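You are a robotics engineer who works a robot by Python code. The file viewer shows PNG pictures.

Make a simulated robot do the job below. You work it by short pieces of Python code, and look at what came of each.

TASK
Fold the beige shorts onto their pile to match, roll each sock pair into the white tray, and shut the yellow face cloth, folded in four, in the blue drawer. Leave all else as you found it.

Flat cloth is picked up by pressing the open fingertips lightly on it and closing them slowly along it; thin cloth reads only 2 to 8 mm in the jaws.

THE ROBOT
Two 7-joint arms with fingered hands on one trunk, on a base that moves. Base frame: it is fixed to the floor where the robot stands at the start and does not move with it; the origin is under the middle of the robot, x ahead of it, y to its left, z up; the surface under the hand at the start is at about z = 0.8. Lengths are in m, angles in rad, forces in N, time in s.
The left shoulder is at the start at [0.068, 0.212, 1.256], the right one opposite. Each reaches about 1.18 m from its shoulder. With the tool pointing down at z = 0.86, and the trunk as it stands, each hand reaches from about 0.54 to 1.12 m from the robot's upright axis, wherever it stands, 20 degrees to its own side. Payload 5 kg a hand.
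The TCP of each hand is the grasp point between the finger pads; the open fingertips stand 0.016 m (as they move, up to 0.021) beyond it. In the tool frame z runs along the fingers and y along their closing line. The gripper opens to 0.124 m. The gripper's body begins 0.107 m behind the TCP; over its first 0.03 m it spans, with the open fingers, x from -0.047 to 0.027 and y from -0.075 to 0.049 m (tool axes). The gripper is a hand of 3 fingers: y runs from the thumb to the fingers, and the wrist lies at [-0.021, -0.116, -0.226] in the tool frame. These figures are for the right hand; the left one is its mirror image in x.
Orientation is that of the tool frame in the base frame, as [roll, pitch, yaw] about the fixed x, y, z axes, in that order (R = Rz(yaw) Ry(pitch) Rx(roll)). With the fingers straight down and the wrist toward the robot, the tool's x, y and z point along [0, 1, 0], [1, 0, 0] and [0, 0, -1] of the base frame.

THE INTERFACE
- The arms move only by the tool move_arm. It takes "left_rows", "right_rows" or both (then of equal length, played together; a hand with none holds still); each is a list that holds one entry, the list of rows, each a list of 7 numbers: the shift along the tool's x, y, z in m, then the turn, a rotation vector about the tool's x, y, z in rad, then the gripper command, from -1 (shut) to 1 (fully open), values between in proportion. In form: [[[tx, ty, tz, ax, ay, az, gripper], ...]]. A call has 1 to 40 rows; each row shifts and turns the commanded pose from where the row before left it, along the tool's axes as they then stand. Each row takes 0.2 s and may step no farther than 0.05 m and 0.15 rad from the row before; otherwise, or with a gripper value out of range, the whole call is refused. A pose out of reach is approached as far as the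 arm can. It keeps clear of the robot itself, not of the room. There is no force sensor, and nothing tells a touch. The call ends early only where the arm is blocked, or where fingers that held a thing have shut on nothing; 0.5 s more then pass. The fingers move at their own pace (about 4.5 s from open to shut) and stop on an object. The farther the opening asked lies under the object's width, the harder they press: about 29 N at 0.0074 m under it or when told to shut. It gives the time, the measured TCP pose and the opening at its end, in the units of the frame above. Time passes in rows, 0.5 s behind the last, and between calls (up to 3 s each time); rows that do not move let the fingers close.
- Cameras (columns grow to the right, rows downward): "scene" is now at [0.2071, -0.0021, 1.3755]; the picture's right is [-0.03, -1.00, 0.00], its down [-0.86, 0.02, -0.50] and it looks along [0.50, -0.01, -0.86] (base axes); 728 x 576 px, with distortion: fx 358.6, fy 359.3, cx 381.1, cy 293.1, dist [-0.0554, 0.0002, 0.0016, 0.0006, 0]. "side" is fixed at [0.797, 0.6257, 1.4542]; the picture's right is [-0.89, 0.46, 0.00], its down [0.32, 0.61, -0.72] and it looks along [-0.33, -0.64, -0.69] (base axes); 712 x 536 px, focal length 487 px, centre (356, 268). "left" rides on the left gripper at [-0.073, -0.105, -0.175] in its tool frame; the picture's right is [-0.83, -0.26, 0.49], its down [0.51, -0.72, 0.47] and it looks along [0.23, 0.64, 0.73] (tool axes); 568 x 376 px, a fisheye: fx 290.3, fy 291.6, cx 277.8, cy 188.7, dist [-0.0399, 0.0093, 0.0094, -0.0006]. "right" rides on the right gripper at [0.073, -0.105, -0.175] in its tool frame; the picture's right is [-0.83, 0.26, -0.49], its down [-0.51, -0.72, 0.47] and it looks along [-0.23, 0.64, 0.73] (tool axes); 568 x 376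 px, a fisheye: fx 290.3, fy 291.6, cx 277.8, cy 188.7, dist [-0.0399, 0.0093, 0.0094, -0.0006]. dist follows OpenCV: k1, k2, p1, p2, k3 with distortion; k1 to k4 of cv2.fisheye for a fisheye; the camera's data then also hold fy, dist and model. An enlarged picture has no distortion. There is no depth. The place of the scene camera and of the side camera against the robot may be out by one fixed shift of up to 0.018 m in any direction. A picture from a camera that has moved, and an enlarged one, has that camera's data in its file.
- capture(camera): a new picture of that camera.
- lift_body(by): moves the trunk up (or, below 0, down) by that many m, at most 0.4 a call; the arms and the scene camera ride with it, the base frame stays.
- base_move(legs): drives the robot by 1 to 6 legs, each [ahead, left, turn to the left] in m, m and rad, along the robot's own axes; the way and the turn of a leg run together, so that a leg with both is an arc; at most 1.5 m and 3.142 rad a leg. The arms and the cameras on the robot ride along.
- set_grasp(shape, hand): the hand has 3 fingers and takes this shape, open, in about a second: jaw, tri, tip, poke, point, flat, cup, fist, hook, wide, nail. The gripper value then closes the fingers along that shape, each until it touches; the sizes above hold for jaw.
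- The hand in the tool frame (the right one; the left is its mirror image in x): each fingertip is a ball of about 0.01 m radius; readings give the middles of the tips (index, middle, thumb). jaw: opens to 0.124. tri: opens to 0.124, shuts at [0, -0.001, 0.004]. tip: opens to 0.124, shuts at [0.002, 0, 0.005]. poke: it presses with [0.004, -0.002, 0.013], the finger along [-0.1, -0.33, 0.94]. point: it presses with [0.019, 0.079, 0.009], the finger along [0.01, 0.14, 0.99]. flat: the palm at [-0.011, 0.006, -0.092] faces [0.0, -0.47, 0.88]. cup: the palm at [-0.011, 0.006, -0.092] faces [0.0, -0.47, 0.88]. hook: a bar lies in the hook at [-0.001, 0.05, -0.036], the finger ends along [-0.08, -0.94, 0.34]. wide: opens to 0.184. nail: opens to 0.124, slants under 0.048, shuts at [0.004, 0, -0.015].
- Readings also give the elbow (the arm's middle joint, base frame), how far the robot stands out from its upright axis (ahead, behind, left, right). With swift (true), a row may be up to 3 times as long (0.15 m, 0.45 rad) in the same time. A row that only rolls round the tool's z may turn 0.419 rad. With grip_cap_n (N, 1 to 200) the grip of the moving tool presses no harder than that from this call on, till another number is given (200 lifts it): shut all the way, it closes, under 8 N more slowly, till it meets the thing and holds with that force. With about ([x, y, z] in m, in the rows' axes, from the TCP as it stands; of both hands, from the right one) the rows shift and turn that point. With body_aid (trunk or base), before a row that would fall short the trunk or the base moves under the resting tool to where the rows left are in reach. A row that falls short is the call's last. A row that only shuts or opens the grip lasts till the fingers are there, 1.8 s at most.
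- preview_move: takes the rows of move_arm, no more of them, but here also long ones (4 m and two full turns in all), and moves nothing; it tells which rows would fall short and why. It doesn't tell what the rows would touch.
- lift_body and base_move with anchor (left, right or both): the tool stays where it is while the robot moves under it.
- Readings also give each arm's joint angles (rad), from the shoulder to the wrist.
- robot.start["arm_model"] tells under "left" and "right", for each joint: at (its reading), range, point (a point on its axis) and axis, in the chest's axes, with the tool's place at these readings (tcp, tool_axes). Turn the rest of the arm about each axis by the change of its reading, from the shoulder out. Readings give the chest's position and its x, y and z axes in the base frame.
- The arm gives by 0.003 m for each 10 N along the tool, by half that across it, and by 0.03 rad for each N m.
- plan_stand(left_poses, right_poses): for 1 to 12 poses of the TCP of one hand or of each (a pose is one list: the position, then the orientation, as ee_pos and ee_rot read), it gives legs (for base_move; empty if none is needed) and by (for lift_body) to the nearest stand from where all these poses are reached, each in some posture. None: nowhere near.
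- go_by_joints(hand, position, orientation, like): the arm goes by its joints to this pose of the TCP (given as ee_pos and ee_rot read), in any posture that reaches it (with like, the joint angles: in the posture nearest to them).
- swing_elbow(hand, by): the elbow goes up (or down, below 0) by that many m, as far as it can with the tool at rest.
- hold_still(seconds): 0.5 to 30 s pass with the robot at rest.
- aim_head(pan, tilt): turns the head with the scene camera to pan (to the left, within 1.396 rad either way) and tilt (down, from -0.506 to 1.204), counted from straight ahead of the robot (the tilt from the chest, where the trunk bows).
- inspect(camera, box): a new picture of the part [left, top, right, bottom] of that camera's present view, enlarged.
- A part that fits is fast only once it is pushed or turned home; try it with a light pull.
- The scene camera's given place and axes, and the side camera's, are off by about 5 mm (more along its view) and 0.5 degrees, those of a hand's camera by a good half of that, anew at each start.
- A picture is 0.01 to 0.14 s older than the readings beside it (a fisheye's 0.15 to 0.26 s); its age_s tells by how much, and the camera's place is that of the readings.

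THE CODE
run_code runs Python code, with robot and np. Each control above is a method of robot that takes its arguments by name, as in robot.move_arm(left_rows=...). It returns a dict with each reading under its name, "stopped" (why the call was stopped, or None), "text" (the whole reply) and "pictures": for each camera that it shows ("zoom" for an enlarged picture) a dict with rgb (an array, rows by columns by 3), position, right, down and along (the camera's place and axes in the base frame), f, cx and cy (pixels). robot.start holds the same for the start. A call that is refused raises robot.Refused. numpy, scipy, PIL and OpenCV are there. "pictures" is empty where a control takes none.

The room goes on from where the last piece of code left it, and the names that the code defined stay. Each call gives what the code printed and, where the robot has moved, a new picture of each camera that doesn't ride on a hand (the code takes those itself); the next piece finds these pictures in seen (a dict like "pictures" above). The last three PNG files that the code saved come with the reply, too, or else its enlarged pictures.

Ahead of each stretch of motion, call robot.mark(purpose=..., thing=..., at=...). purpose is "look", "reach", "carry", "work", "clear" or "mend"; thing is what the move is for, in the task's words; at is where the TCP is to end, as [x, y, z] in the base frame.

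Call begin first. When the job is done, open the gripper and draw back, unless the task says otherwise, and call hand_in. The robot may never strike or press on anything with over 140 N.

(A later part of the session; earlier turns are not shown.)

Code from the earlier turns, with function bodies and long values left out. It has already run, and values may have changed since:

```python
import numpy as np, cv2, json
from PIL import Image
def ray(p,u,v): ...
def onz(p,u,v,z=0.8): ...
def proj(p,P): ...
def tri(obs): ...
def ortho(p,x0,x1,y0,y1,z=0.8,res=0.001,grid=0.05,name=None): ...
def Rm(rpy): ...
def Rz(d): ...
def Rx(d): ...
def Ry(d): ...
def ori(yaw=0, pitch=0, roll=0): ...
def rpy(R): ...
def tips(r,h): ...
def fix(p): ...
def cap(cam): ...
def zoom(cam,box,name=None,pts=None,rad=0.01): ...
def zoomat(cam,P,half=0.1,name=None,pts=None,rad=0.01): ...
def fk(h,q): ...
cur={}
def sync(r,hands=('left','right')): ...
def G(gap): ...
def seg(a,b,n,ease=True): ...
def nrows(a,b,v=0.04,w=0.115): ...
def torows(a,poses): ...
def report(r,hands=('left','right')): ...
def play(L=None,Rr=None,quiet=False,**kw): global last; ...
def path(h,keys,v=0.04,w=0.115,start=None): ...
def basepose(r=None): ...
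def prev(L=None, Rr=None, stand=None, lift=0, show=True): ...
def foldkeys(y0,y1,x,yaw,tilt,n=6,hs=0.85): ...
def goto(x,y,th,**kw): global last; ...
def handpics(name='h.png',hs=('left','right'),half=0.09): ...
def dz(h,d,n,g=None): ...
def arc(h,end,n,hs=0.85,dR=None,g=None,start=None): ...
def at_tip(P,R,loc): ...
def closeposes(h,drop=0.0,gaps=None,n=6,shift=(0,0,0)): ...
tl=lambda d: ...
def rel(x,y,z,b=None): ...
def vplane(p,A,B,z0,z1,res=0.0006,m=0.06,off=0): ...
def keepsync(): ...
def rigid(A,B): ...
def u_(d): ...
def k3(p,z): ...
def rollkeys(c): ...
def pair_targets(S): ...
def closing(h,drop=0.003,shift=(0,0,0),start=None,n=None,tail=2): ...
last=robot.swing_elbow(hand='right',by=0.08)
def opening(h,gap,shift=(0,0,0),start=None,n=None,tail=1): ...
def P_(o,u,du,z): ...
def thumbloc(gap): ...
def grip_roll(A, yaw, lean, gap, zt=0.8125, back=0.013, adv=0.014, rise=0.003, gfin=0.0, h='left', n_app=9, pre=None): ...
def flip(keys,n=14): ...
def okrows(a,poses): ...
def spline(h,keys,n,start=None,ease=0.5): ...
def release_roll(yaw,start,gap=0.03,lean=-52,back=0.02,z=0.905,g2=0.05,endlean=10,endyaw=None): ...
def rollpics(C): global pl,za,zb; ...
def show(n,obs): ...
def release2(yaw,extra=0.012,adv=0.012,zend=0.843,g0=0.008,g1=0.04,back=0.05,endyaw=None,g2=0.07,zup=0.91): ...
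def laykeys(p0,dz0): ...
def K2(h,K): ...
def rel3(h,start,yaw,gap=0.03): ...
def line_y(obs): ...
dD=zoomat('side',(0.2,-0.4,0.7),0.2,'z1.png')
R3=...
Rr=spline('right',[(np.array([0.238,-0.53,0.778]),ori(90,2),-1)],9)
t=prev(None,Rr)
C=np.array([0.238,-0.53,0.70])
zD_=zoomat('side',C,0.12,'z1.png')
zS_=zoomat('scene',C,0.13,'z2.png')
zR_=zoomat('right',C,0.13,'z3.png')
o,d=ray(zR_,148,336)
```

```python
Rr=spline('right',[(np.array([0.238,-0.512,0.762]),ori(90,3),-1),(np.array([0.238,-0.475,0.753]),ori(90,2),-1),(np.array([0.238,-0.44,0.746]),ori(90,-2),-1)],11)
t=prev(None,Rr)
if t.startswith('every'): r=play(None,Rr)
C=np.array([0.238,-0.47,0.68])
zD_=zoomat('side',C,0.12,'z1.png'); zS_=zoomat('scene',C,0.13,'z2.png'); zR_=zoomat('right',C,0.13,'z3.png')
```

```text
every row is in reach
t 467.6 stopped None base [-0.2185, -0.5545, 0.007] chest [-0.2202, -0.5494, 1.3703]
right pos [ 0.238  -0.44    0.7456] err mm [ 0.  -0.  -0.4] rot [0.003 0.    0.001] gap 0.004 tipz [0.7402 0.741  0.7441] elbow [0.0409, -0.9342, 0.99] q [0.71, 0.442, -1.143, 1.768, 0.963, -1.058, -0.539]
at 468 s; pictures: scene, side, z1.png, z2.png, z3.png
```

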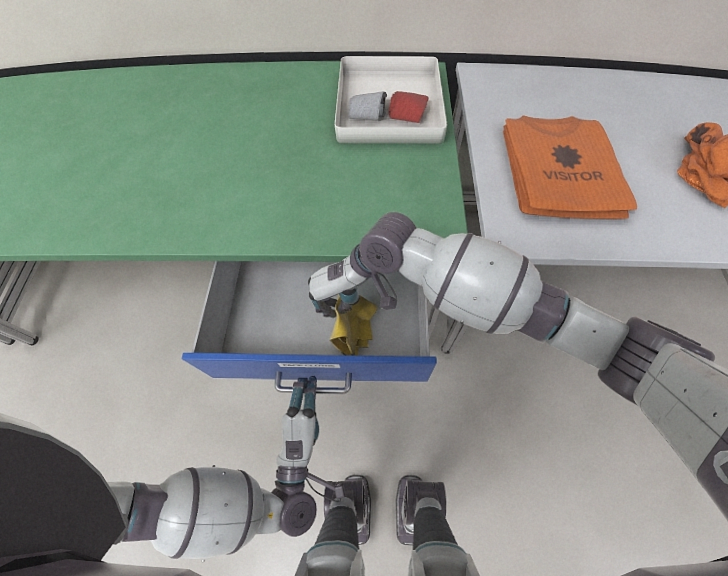

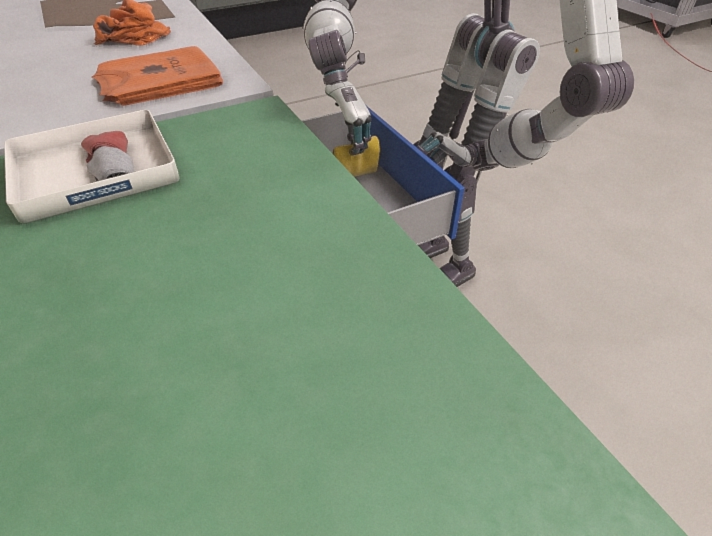

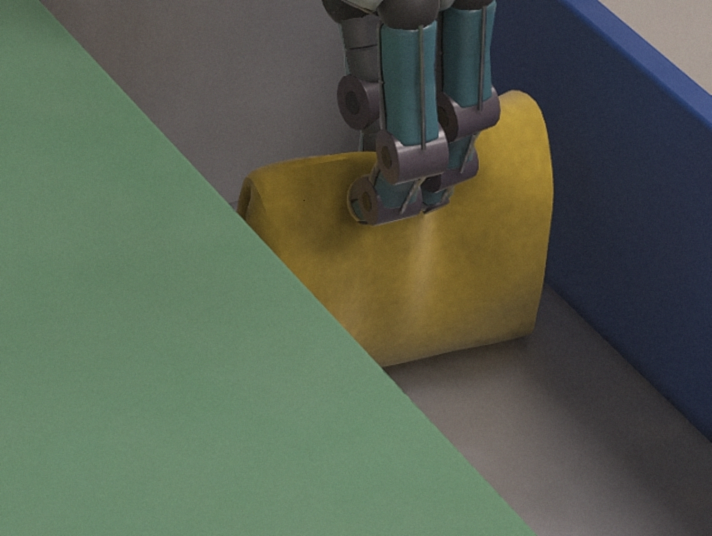

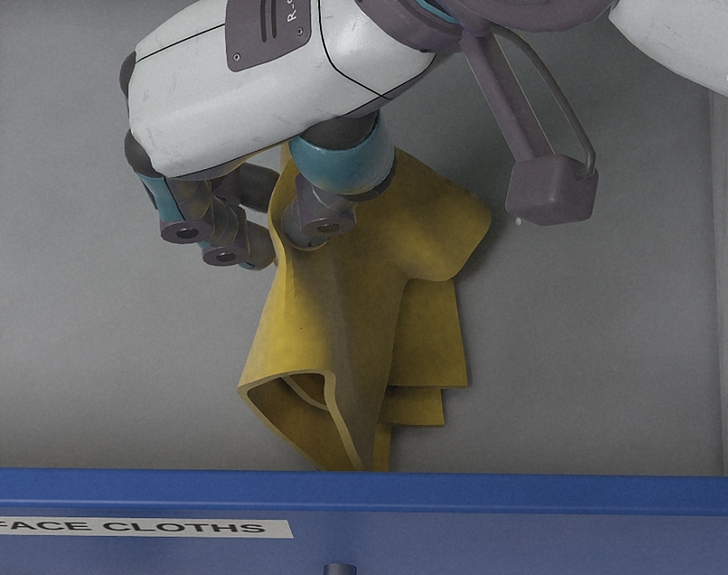

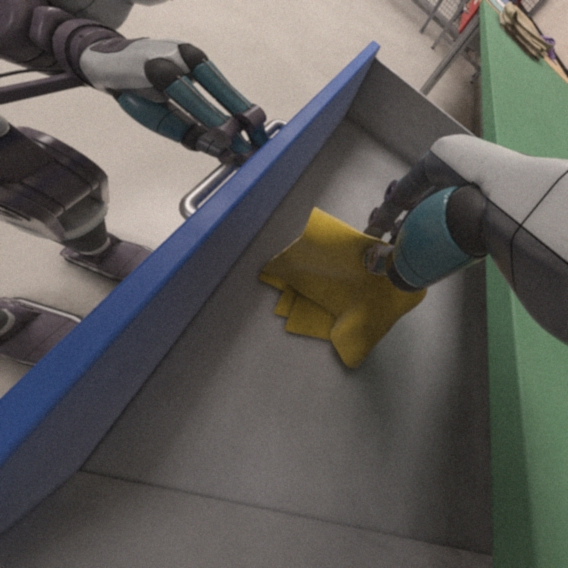

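```python
zR2=zoomat('right',(0.21,-0.49,0.64),0.06,'z3.png')
print('inner L',tri([(zS_,445,425),(zR_,273,315)])); print('inner R',tri([(zS_,468,386),(zR_,286,330)]))
print('far R',tri([(zS_,492,215),(zR_,354,368)]))
print('bottom near',onz(zR_,279,288,0.628), onz(zS_,391,440,0.628))
o,d=ray(zR_,258,277); print('top near',[np.round(o+d*(z-o[2])/d[2],3) for z in (0.64,0.65,0.66)],onz(zS_,360,470,0.66))
```

```text
inner L (array([ 0.1864, -0.5054,  0.6427]), [0.0012497486020250639, 0.0012497486020251007])
inner R (array([ 0.205 , -0.5145,  0.6444]), [9.500994535406132e-05, 9.500994535414415e-05])
far R (array([ 0.2781, -0.5248,  0.6737]), [0.00018460405541087925, 0.00018460405541092687])
bottom near [ 0.1784 -0.4777  0.628 ] [ 0.1843 -0.4788  0.628 ]
top near [array([ 0.152, -0.479,  0.64 ]), array([ 0.153, -0.481,  0.65 ]), array([ 0.153, -0.483,  0.66 ])] [ 0.16   -0.4677  0.66  ]
at 468 s; pictures: z3.png
```

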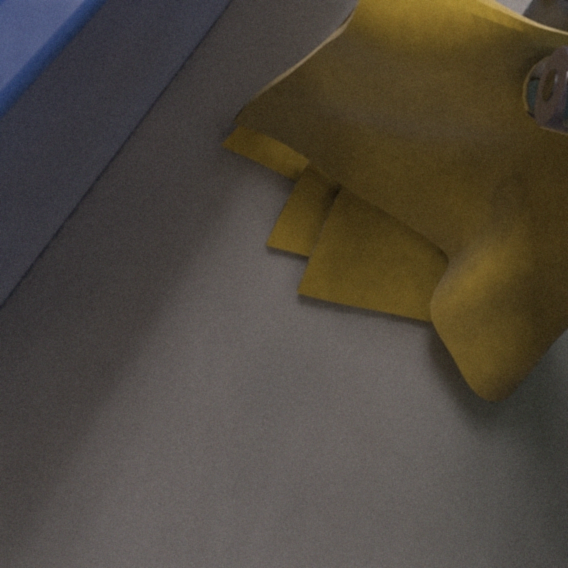

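```python
Lk=[((0.085,-0.375,0.675),ori(0,68))]*4+[((0.05,-0.36,0.72),ori(0,60)),((0.10,-0.34,0.88),ori(0,50)),((0.27,-0.40,0.83),ori(0,48)),((0.325,-0.42,0.805),ori(0,48)),((0.40,-0.40,0.95),ori(0,20)),((0.35,-0.40,1.08),ori(-45,0)),((0.24,-0.45,0.92),ori(-90,0)),((0.24,-0.31,0.77),ori(-90,0)),((0.24,-0.43,0.67),ori(-90,-48))]
Rk=[((0.238,-0.44,0.96),ori(100,0)),((0.30,-0.42,0.98),ori(140,0)),((0.36,-0.42,0.96),ori(180,0)),((0.35,-0.42,0.85),ori(180,0)),((0.42,-0.42,0.83),ori(180,0)),((0.42,-0.42,0.83),ori(180,0)),((0.42,-0.42,0.83),ori(180,0)),((0.42,-0.42,0.83),ori(180,0)),((0.48,-0.62,0.97),ori(130,0)),((0.40,-0.8,1.0),ori(80,0))]+[((0.40,-0.8,1.0),ori(80,0))]*3
t=prev(Lk,Rk)
t=prev(None,Rk[:5])
```

```text
every row is in reach
every row is in reach
at 468 s; pictures: scene, side
```

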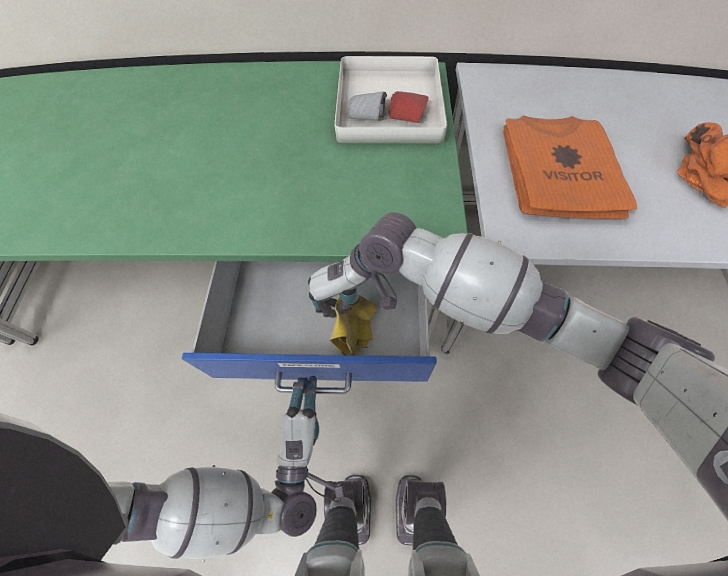

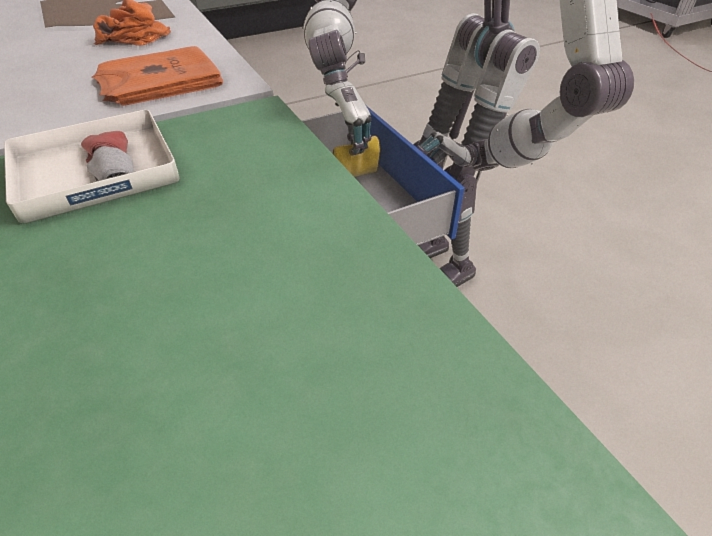

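```python
robot.mark(purpose='mend',thing='yellow face cloth, whose inner layer slipped',at=[0.42,-0.50,0.84])
Rr=spline('right',[(np.array([0.238,-0.462,0.80]),ori(98,0),-1),(np.array([0.24,-0.485,0.855]),ori(135,0),-1),(np.array([0.275,-0.50,0.862]),ori(180,2),-1)],20)
R4=spline('right',[(np.array([0.35,-0.50,0.856]),ori(180,8),-1),(np.array([0.43,-0.50,0.84]),ori(180,14),-1)],12,start=Rr[-1])
print(len(Rr)); t=prev(None,Rr+R4)
if t.startswith('every'): r=play(None,Rr)
C=np.array([0.275,-0.5,0.80])
zD_=zoomat('side',C,0.12,'z1.png'); zS_=zoomat('scene',C,0.13,'z2.png'); zR_=zoomat('right',C,0.13,'z3.png')
```

```text
20
every row is in reach
t 472.3 stopped None base [-0.2185, -0.5545, 0.007] chest [-0.22, -0.5494, 1.3701]
right pos [ 0.2748 -0.4996  0.8617] err mm [-0.2  0.4 -0.3] rot [ 0.    -0.003  0.002] gap 0.0036 tipz [0.8571 0.8582 0.8593] elbow [0.1972, -0.8719, 1.1199] q [1.178, 0.312, -1.389, 1.515, 1.662, -1.787, -1.916]
at 473 s; pictures: scene, side, z1.png, z2.png, z3.png
```

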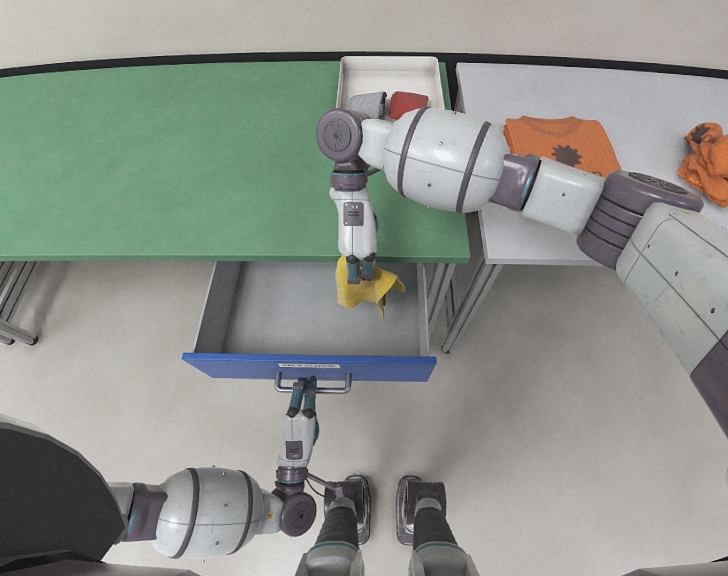

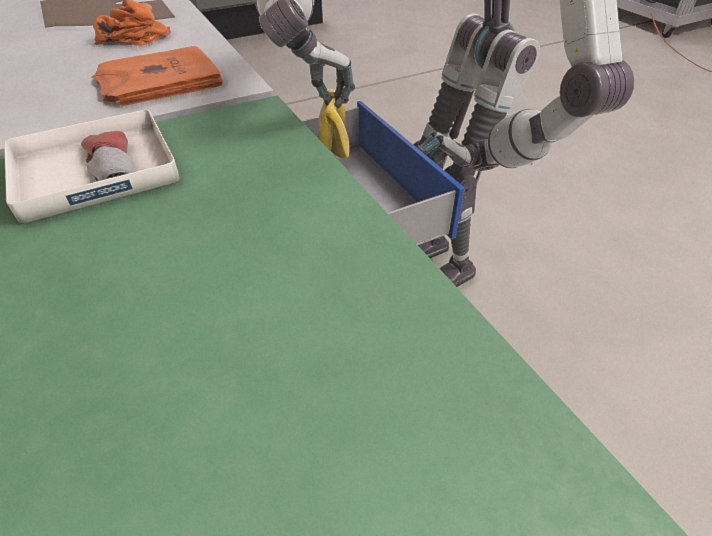

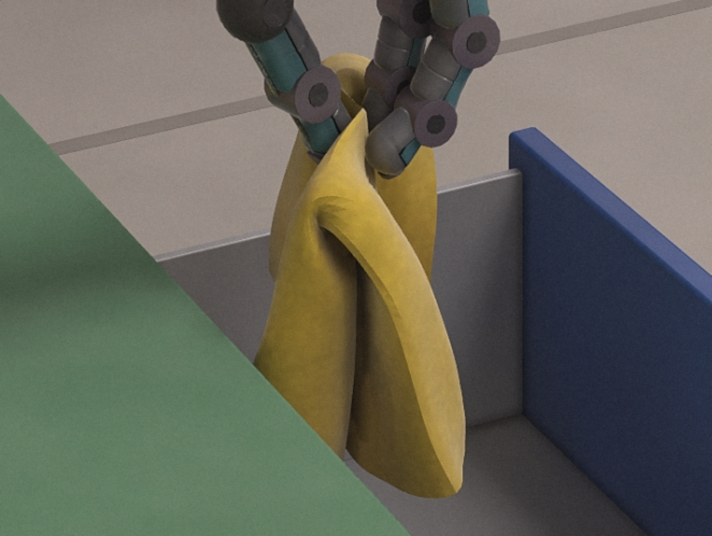

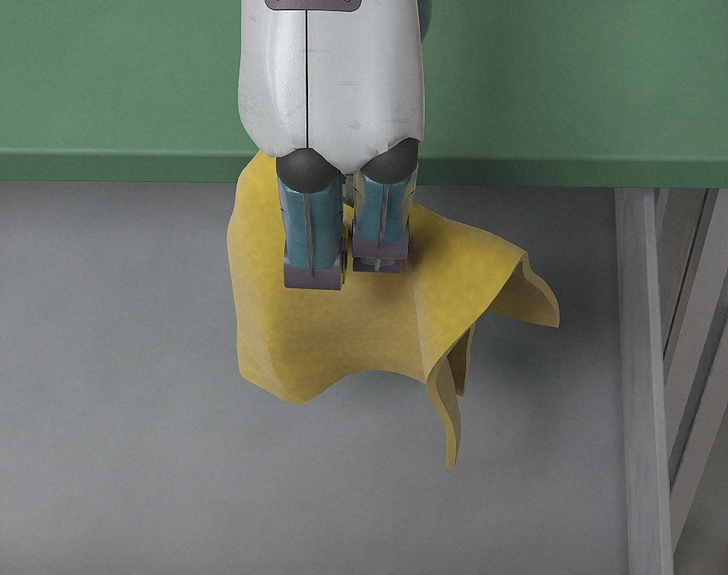

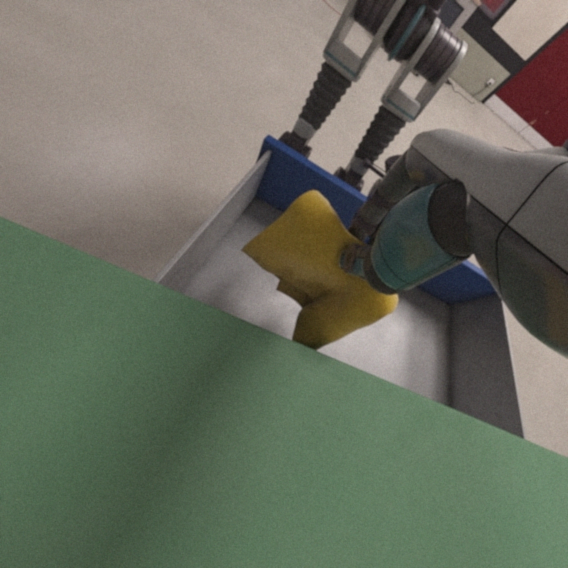

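```python
R4=spline('right',[(np.array([0.345,-0.50,0.86]),ori(180,8),-1),(np.array([0.405,-0.50,0.846]),ori(180,15),-1)],11)
t=prev(None,R4)
if t.startswith('every'): r=play(None,R4)
C=np.array([0.37,-0.5,0.81])
zD_=zoomat('side',C,0.10,'z1.png'); zS_=zoomat('scene',C,0.11,'z2.png'); zR_=zoomat('right',C,0.12,'z3.png')
```

```text
every row is in reach
t 476.2 stopped None base [-0.2185, -0.5545, 0.007] chest [-0.2202, -0.5494, 1.3703]
right pos [ 0.4044 -0.4999  0.8467] err mm [-0.6  0.1  0.7] rot [ 0.002  0.004 -0.   ] gap 0.002 tipz [0.8445 0.8456 0.8414] elbow [0.2402, -0.7311, 1.177] q [1.34, 0.019, -1.562, 0.7, 1.902, -1.957, -2.388]
at 477 s; pictures: scene, side, z1.png, z2.png, z3.png
```

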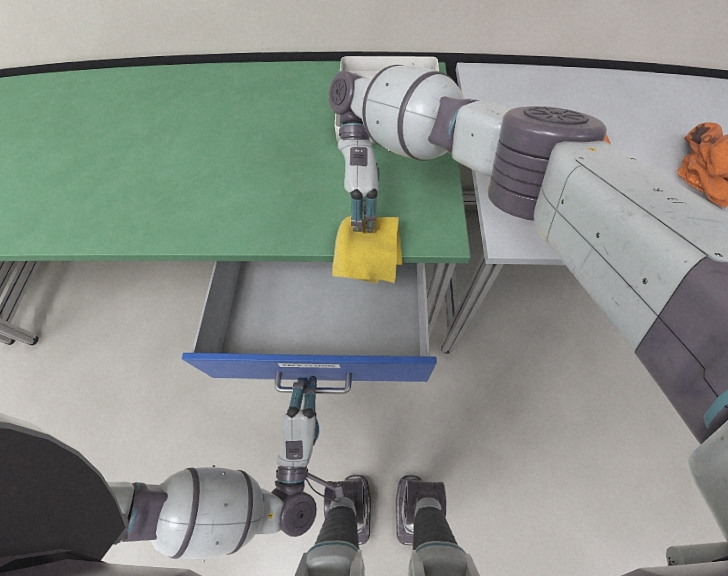

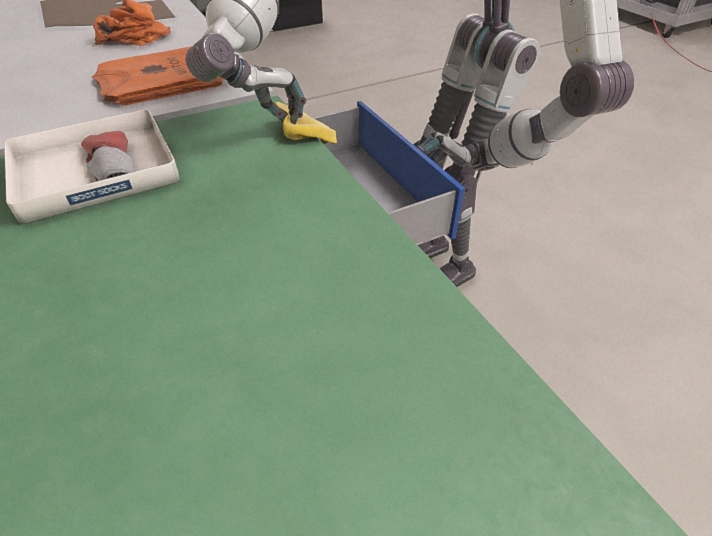

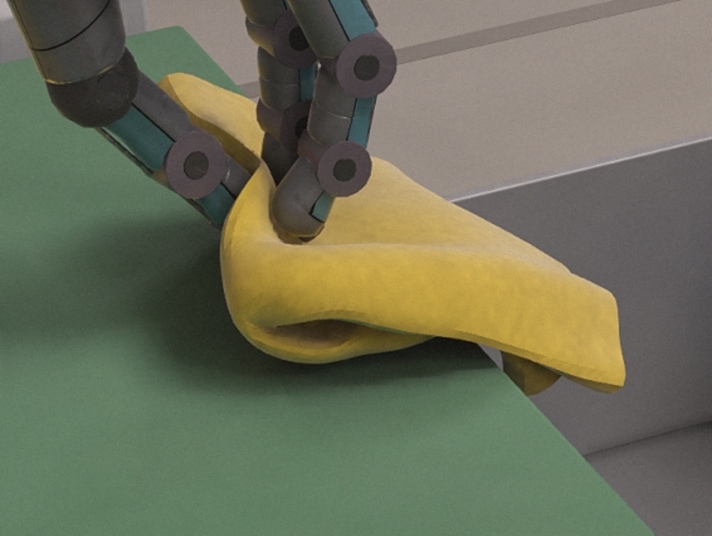

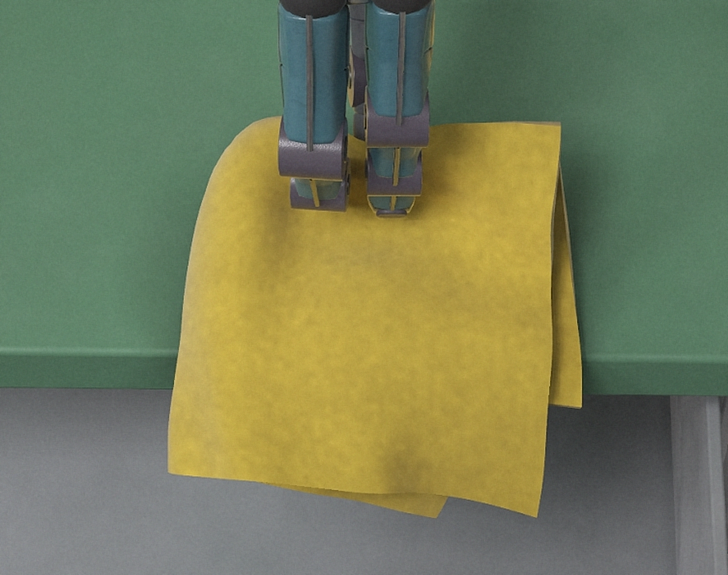

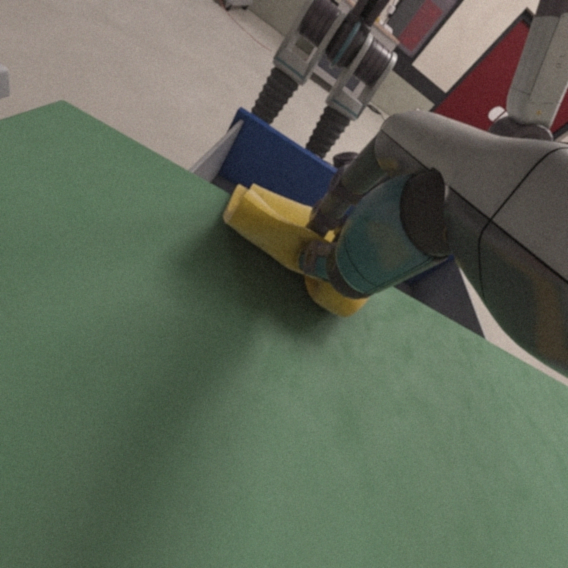

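```python
print('top tube corner',tri([(zS_,168,472),(zD_,622,385)]))
for nm,px in dict(top_open=(537,516),inner=(437,517),outerR=(582,407),topmid=(440,495),tube=(168,472)).items():
    print(nm,[np.round(onz(zS_,*px,z),3) for z in (0.78,0.80)])
print(tri([(zS_,537,516),(zD_,575,272)]))
print(tri([(zS_,437,517),(zD_,535,395)]))
pl=cap('left'); Image.fromarray(pl['rgb']).save('h.png')
```

```text
top tube corner (array([ 0.3041, -0.4243,  0.785 ]), [0.0012530692850024959, 0.0012530692850024798])
top_open [array([ 0.29 , -0.565,  0.78 ]), array([ 0.279, -0.564,  0.8  ])]
inner [array([ 0.289, -0.527,  0.78 ]), array([ 0.279, -0.527,  0.8  ])]
outerR [array([ 0.338, -0.583,  0.78 ]), array([ 0.326, -0.581,  0.8  ])]
topmid [array([ 0.299, -0.528,  0.78 ]), array([ 0.288, -0.528,  0.8  ])]
tube [array([ 0.308, -0.424,  0.78 ]), array([ 0.297, -0.427,  0.8  ])]
(array([ 0.2784, -0.5545,  0.7699]), [0.018323236069311275, 0.018323236069311195])
(array([ 0.304 , -0.5209,  0.7364]), [0.009704700506959122, 0.009704700506959029])
at 477 s; pictures: h.png
```

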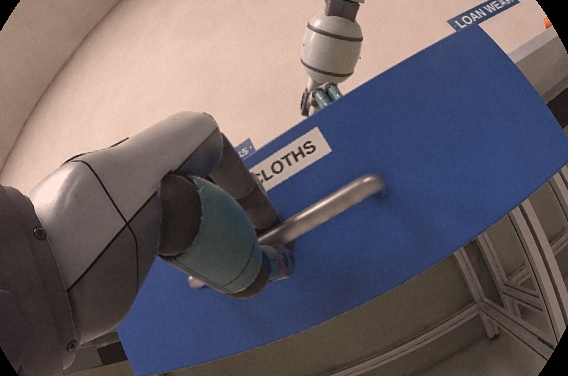

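```python
c=cur['left']
L=[[c[0],c[1],G(x)] for x in (0.013,0.019,0.025,0.031,0.036,0.036)]
L+=spline('left',[(c[0]-0.04*c[1][:,2],ori(0,66),G(0.04)),(np.array([0.04,-0.375,0.78]),ori(0,58),G(0.045)),(np.array([0.09,-0.41,0.86]),ori(0,50),G(0.05)),(np.array([0.235,-0.478,0.845]),ori(0,48),G(0.05))],18,start=L[-1])
Rr=spline('right',[(np.array([0.414,-0.50,0.84]),ori(180,15),-1)],4)
Rr=Rr+[Rr[-1]]*(len(L)-len(Rr))
t=prev(L,Rr)
robot.mark(purpose='mend',thing='end of the yellow face cloth',at=[0.325,-0.478,0.80])
if t.startswith('every'): r=play(L,Rr)
C=np.array([0.33,-0.495,0.79])
zD_=zoomat('side',C,0.09,'z1.png'); zS_=zoomat('scene',C,0.10,'z2.png'); zL_=zoomat('left',C,0.10,'z3.png')
```

```text
left hand would fall short: row 8, 9 (row 8: the arm would meet the robot's body; short by 0.01 m and 0.0 rad; another posture of the arm reaches the last pose; with body_aid the robot looks for a place from which the rows are in reach)
at 477 s; pictures: scene, side, z1.png, z2.png, z3.png
```

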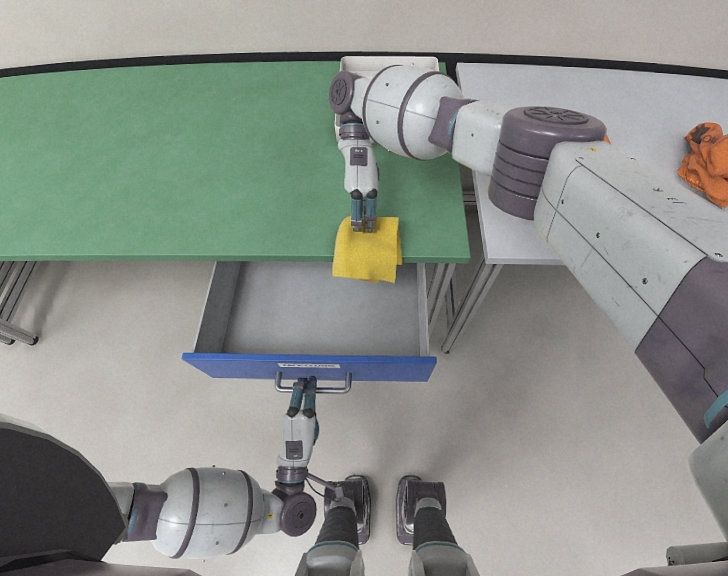

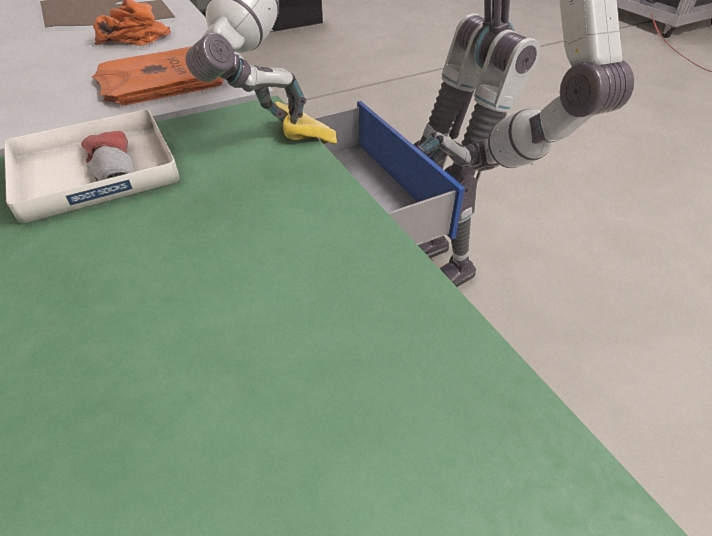

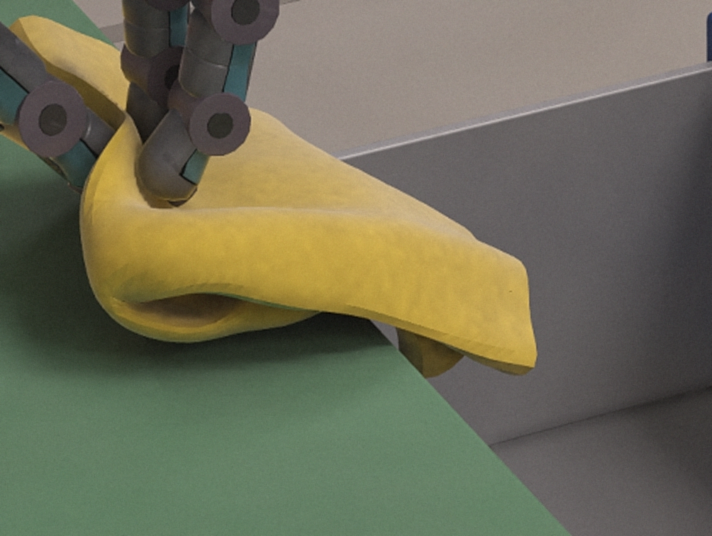

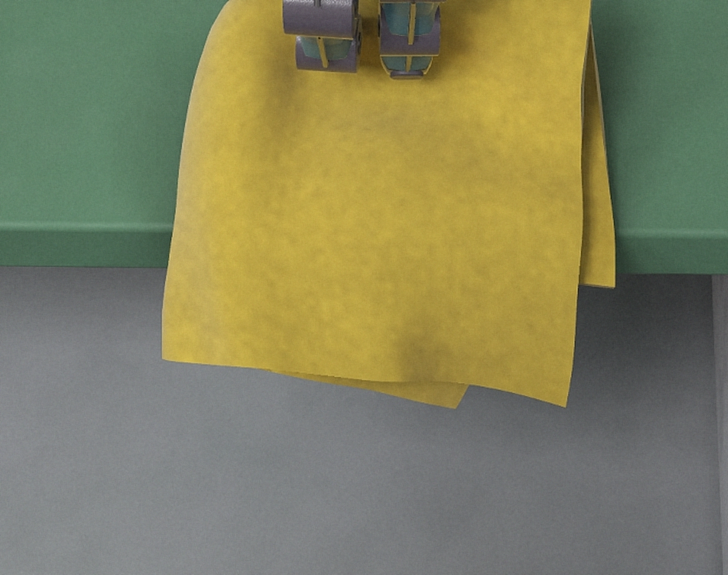

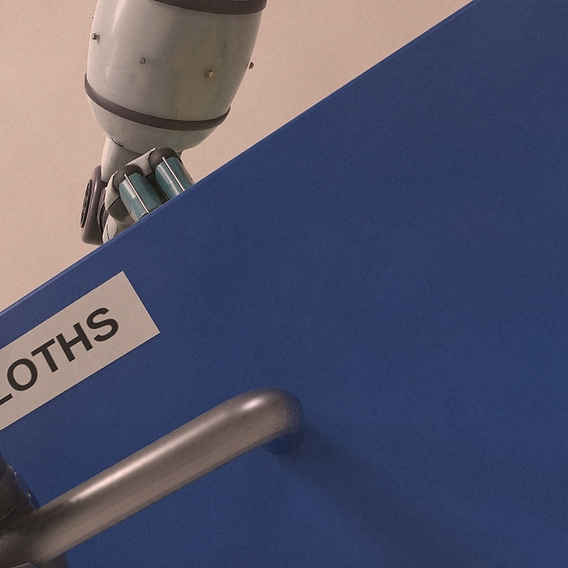

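```python
c=cur['left']
L=[[c[0],c[1],G(x)] for x in (0.013,0.019,0.025,0.031,0.036,0.036)]
L+=spline('left',[(c[0]-0.036*c[1][:,2]+[0,0.024,0],ori(-7,66),G(0.04)),(np.array([0.045,-0.335,0.775]),ori(-12,56),G(0.045)),(np.array([0.10,-0.38,0.855]),ori(-8,49),G(0.05)),(np.array([0.235,-0.478,0.845]),ori(0,48),G(0.05))],18,start=L[-1])
Rr=spline('right',[(np.array([0.414,-0.50,0.84]),ori(180,15),-1)],4)
Rr=Rr+[Rr[-1]]*(len(L)-len(Rr))
print(np.round([p[0] for p in L[5:]],3))
t=prev(L,Rr)
if t.startswith('every'): r=play(L,Rr)
C=np.array([0.33,-0.495,0.79])
zD_=zoomat('side',C,0.09,'z1.png'); zS_=zoomat('scene',C,0.10,'z2.png'); zL_=zoomat('left',C,0.10,'z3.png')
```

```text
[[ 0.085 -0.375  0.675]
 [ 0.074 -0.368  0.676]
 [ 0.062 -0.36   0.68 ]
 [ 0.053 -0.353  0.686]
 [ 0.05  -0.347  0.697]
 [ 0.047 -0.342  0.716]
 [ 0.046 -0.337  0.742]
 [ 0.045 -0.335  0.769]
 [ 0.048 -0.338  0.794]
 [ 0.062 -0.349  0.822]
 [ 0.081 -0.365  0.846]
 [ 0.1   -0.38   0.855]
 [ 0.119 -0.395  0.855]
 [ 0.14  -0.41   0.855]
 [ 0.161 -0.426  0.854]
 [ 0.183 -0.441  0.852]
 [ 0.203 -0.455  0.85 ]
 [ 0.22  -0.468  0.847]
 [ 0.235 -0.478  0.845]]
every row is in reach
t 483.3 stopped None base [-0.2184, -0.5545, 0.007] chest [-0.2207, -0.5498, 1.3704]
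left pos [ 0.2348 -0.4785  0.8452] err mm [-0.2 -0.5  0.2] rot [ 0.    -0.004  0.004] gap 0.0476 tipz [0.8684 0.8668 0.8162] elbow [-0.0721, -0.0329, 1.02] q [0.538, 0.761, -1.531, 2.128, -1.114, -1.45, 1.74]
right pos [ 0.4144 -0.4999  0.8406] err mm [0.4 0.1 0.6] rot [ 0.002  0.002 -0.   ] gap 0.002 tipz [0.8383 0.8395 0.8353] elbow [0.2379, -0.7109, 1.1779] q [1.34, -0.024, -1.567, 0.602, 1.883, -1.969, -2.445]
at 483 s; pictures: scene, side, z1.png, z2.png, z3.png
```

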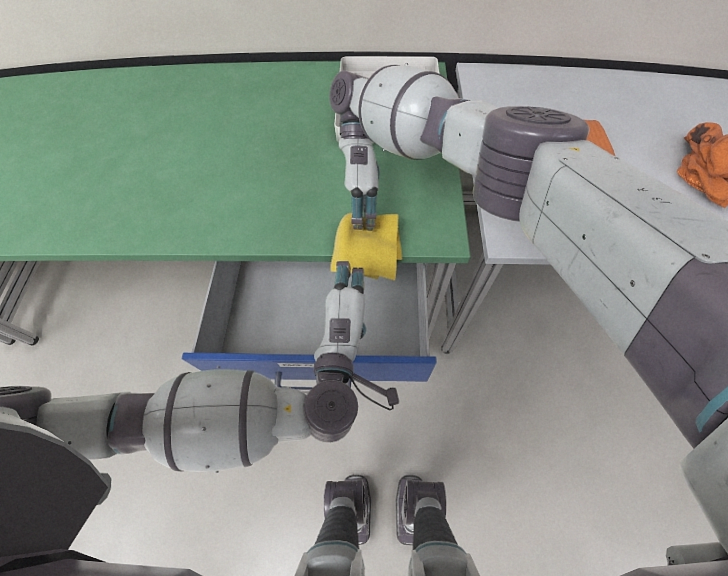

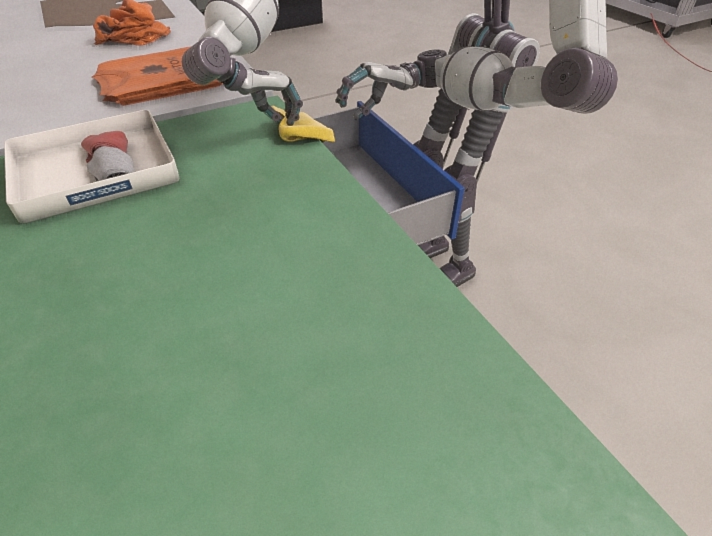

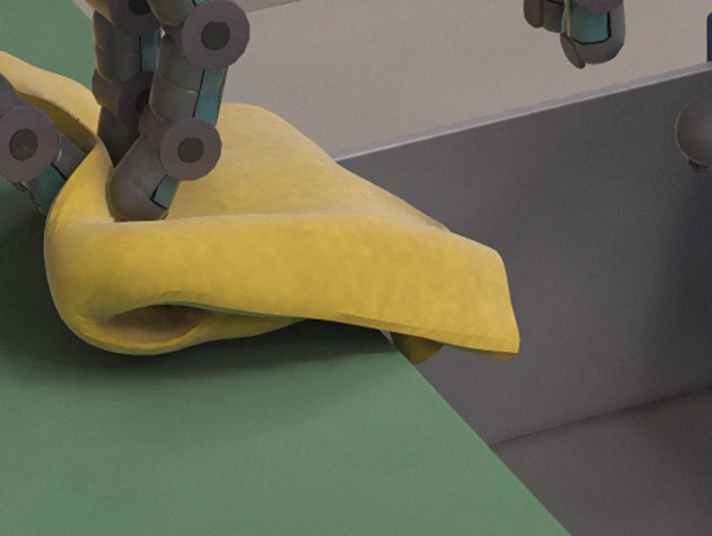

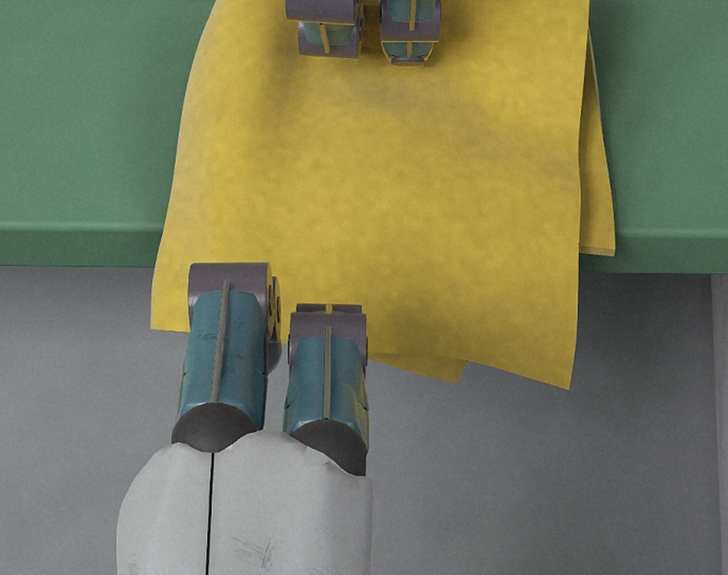

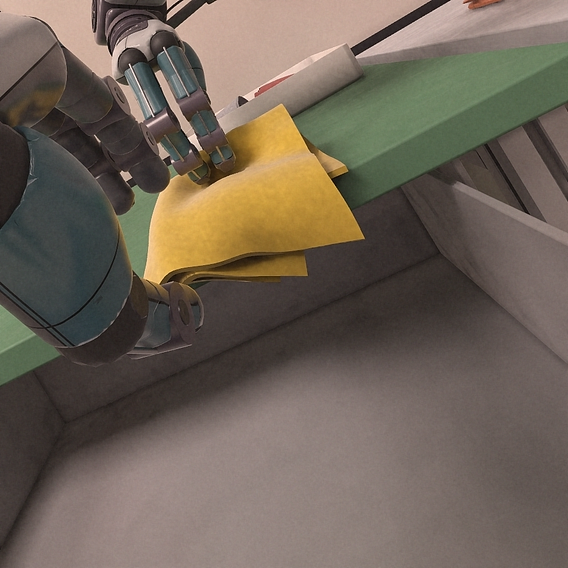

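```python
zL2=zoomat('left',(0.32,-0.50,0.78),0.05,'z3.png')
print('top open',tri([(zS_,570,389),(zL_,364,238)]))
print('inner L',tri([(zS_,458,383),(zL_,307,275)]))
print('outer R',tri([(zS_,615,252),(zL_,348,170)]))
print('tube',tri([(zS_,150,329),(zD_,519,350)]))
```

```text
top open (array([ 0.3031, -0.5658,  0.7685]), [0.0008879704920816758, 0.0008879704920815819])
inner L (array([ 0.3094, -0.526 ,  0.7606]), [0.001119054269857984, 0.001119054269858143])
outer R (array([ 0.342, -0.581,  0.797]), [0.0006793625619564362, 0.0006793625619562628])
tube (array([ 0.3102, -0.4209,  0.7938]), [0.0012987256534599154, 0.0012987256534600462])
at 483 s; pictures: z3.png
```

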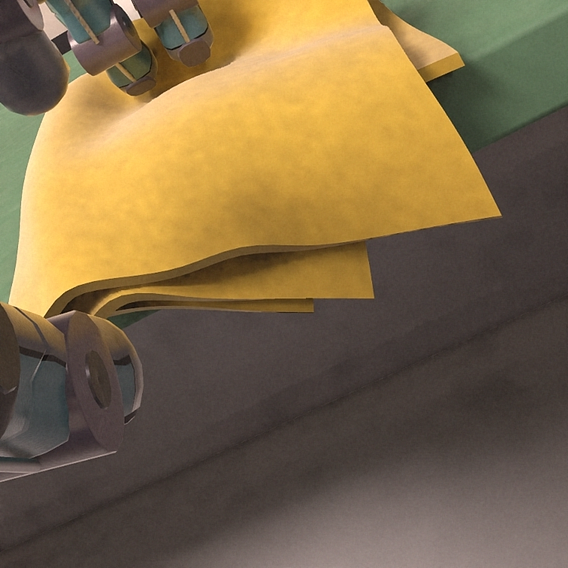

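```python
robot.mark(purpose='mend',thing='yellow face cloth, to be opened and folded anew',at=[0.325,-0.552,0.80])
Rr=opening('right',0.035,[0,0,0.008],tail=0)
Rr+=spline('right',[(Rr[-1][0]+[0,-0.005,0.05],ori(175,8),G(0.05)),(np.array([0.40,-0.62,0.96]),ori(120,8),G(0.06)),(np.array([0.33,-0.76,0.94]),ori(45,25),G(0.06))],22,start=Rr[-1])
print(len(Rr)); t=prev(None,Rr)
if t.startswith('every'): r=play(None,Rr)
C=np.array([0.35,-0.51,0.80])
zD_=zoomat('side',C,0.10,'z1.png'); zS_=zoomat('scene',C,0.11,'z2.png'); zL_=zoomat('left',C,0.10,'z3.png')
```

```text
29
every row is in reach
t 489.7 stopped None base [-0.2185, -0.5545, 0.007] chest [-0.2202, -0.5493, 1.3703]
right pos [ 0.3304 -0.759   0.9399] err mm [ 0.4  1.  -0.1] rot [ 0.    -0.003  0.005] gap 0.0584 tipz [0.9523 0.9522 0.9204] elbow [-0.0951, -1.2109, 1.2371] q [0.74, 1.288, -1.098, 2.129, 0.792, -0.209, 0.307]
at 490 s; pictures: scene, side, z1.png, z2.png, z3.png
```

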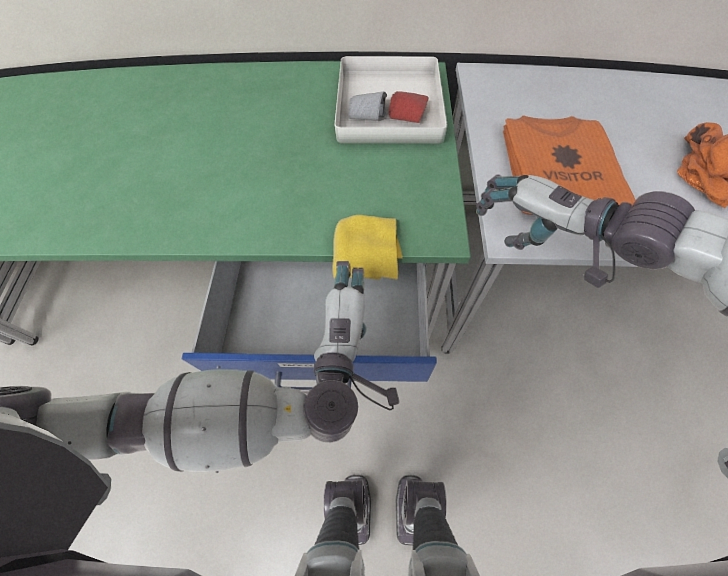

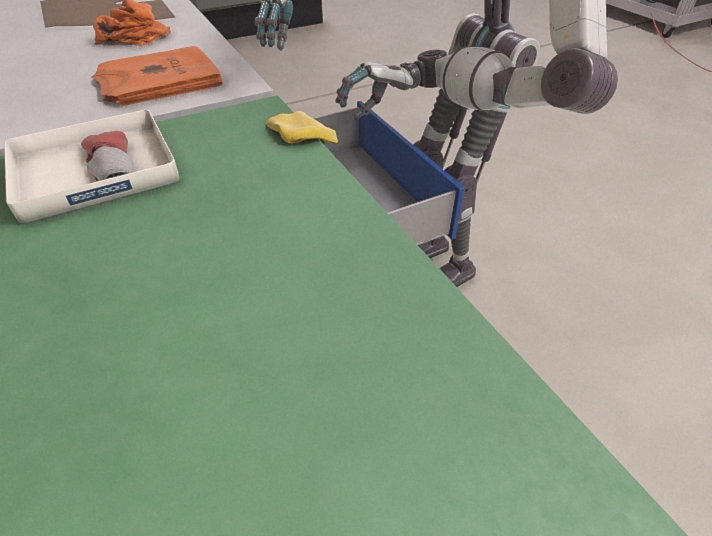

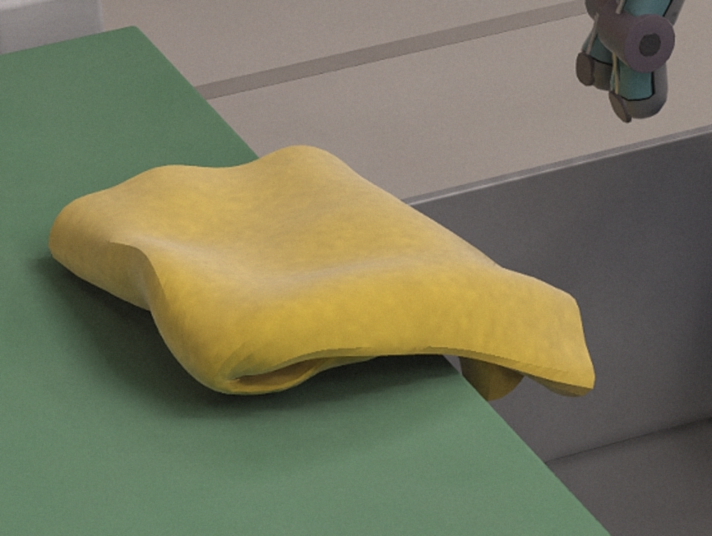

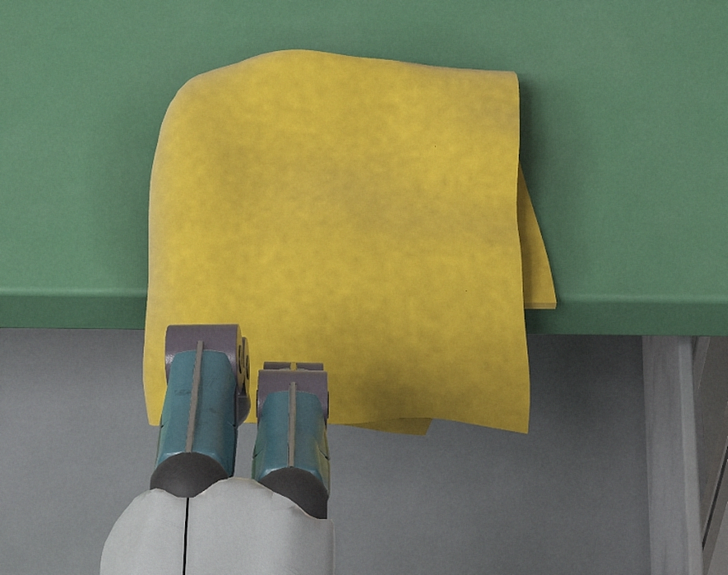

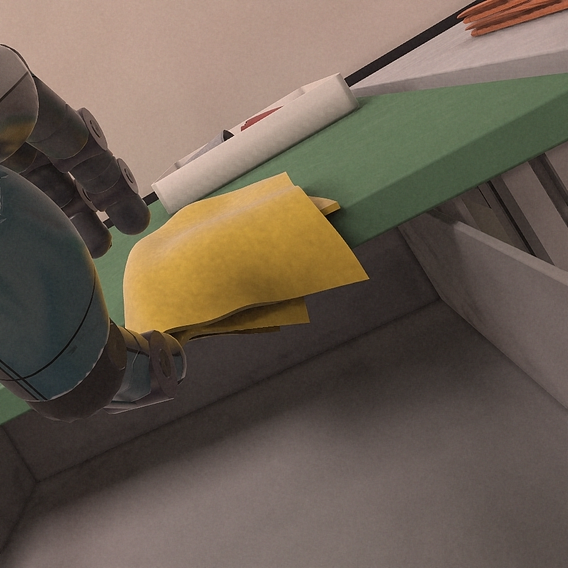

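```python
C=[0.36,-0.5,0.8]
zS_=zoomat('scene',C,0.13,'a.png'); zD_=zoomat('side',C,0.13,'b.png'); zL_=zoomat('left',C,0.12,'c.png')
print(last['text'])
```

```text
t: 489.7
left_ee_pos: [0.2351, -0.4784, 0.8452]
left_ee_rot: [2.3, 0.001, 1.573]
left_finger_gap: 0.0476
left_shape: jaw
left_fingertips: [[-0.0081, 0.0353, 0.0047], [0.0153, 0.034, 0.0057], [0.0001, -0.0352, 0.0042]]
left_joint angles: [0.538, 0.761, -1.531, 2.128, -1.114, -1.449, 1.74]
left_elbow: [-0.0721, -0.0329, 1.02]
right_ee_pos: [0.3304, -0.759, 0.9399]
right_ee_rot: [2.703, 0.002, 2.361]
right_finger_gap: 0.0584
right_shape: jaw
right_fingertips: [[0.0083, 0.0407, 0.0054], [-0.0158, 0.04, 0.0052], [0.0001, -0.0407, 0.0024]]
right_joint angles: [0.74, 1.288, -1.098, 2.129, 0.792, -0.209, 0.307]
right_elbow: [-0.0951, -1.2109, 1.2371]
right joints allow a turn about the tool's z of: [2.094, 0.0]
trunk travel left (down, up): [-0.549, 0.014]
robot x, y, heading: [-0.2185, -0.5545, 0.007]
stands out: [0.61, 0.26, 0.59, 0.75]
chest position: [-0.2202, -0.5493, 1.3703]
chest axes: [[0.9842, 0.0067, -0.1771], [-0.0069, 1.0, -0.0002], [0.1771, 0.0014, 0.9842]]
head pan, tilt: [0.0, 1.098]
at 490 s; pictures: a.png, b.png, c.png
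```

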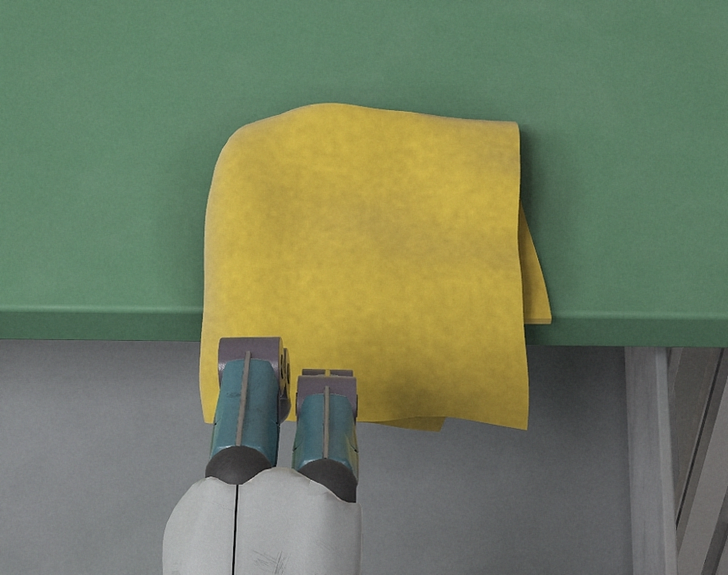

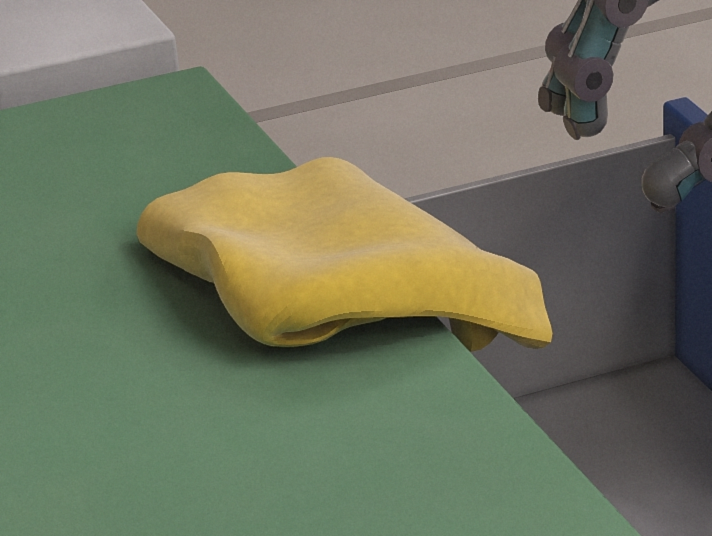

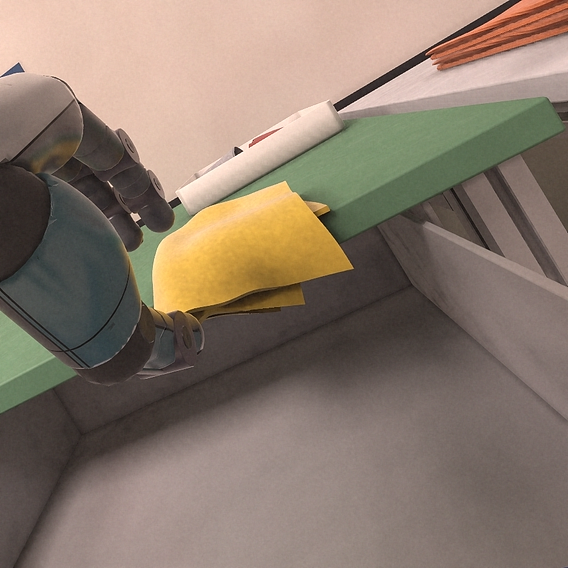

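```python
Image.fromarray(cap('scene')['rgb']).save('a.png'); Image.fromarray(cap('side')['rgb']).save('b.png'); zR_=zoomat('right',C,0.14,'c.png')
```

```text
at 490 s; pictures: a.png, b.png, c.png
```

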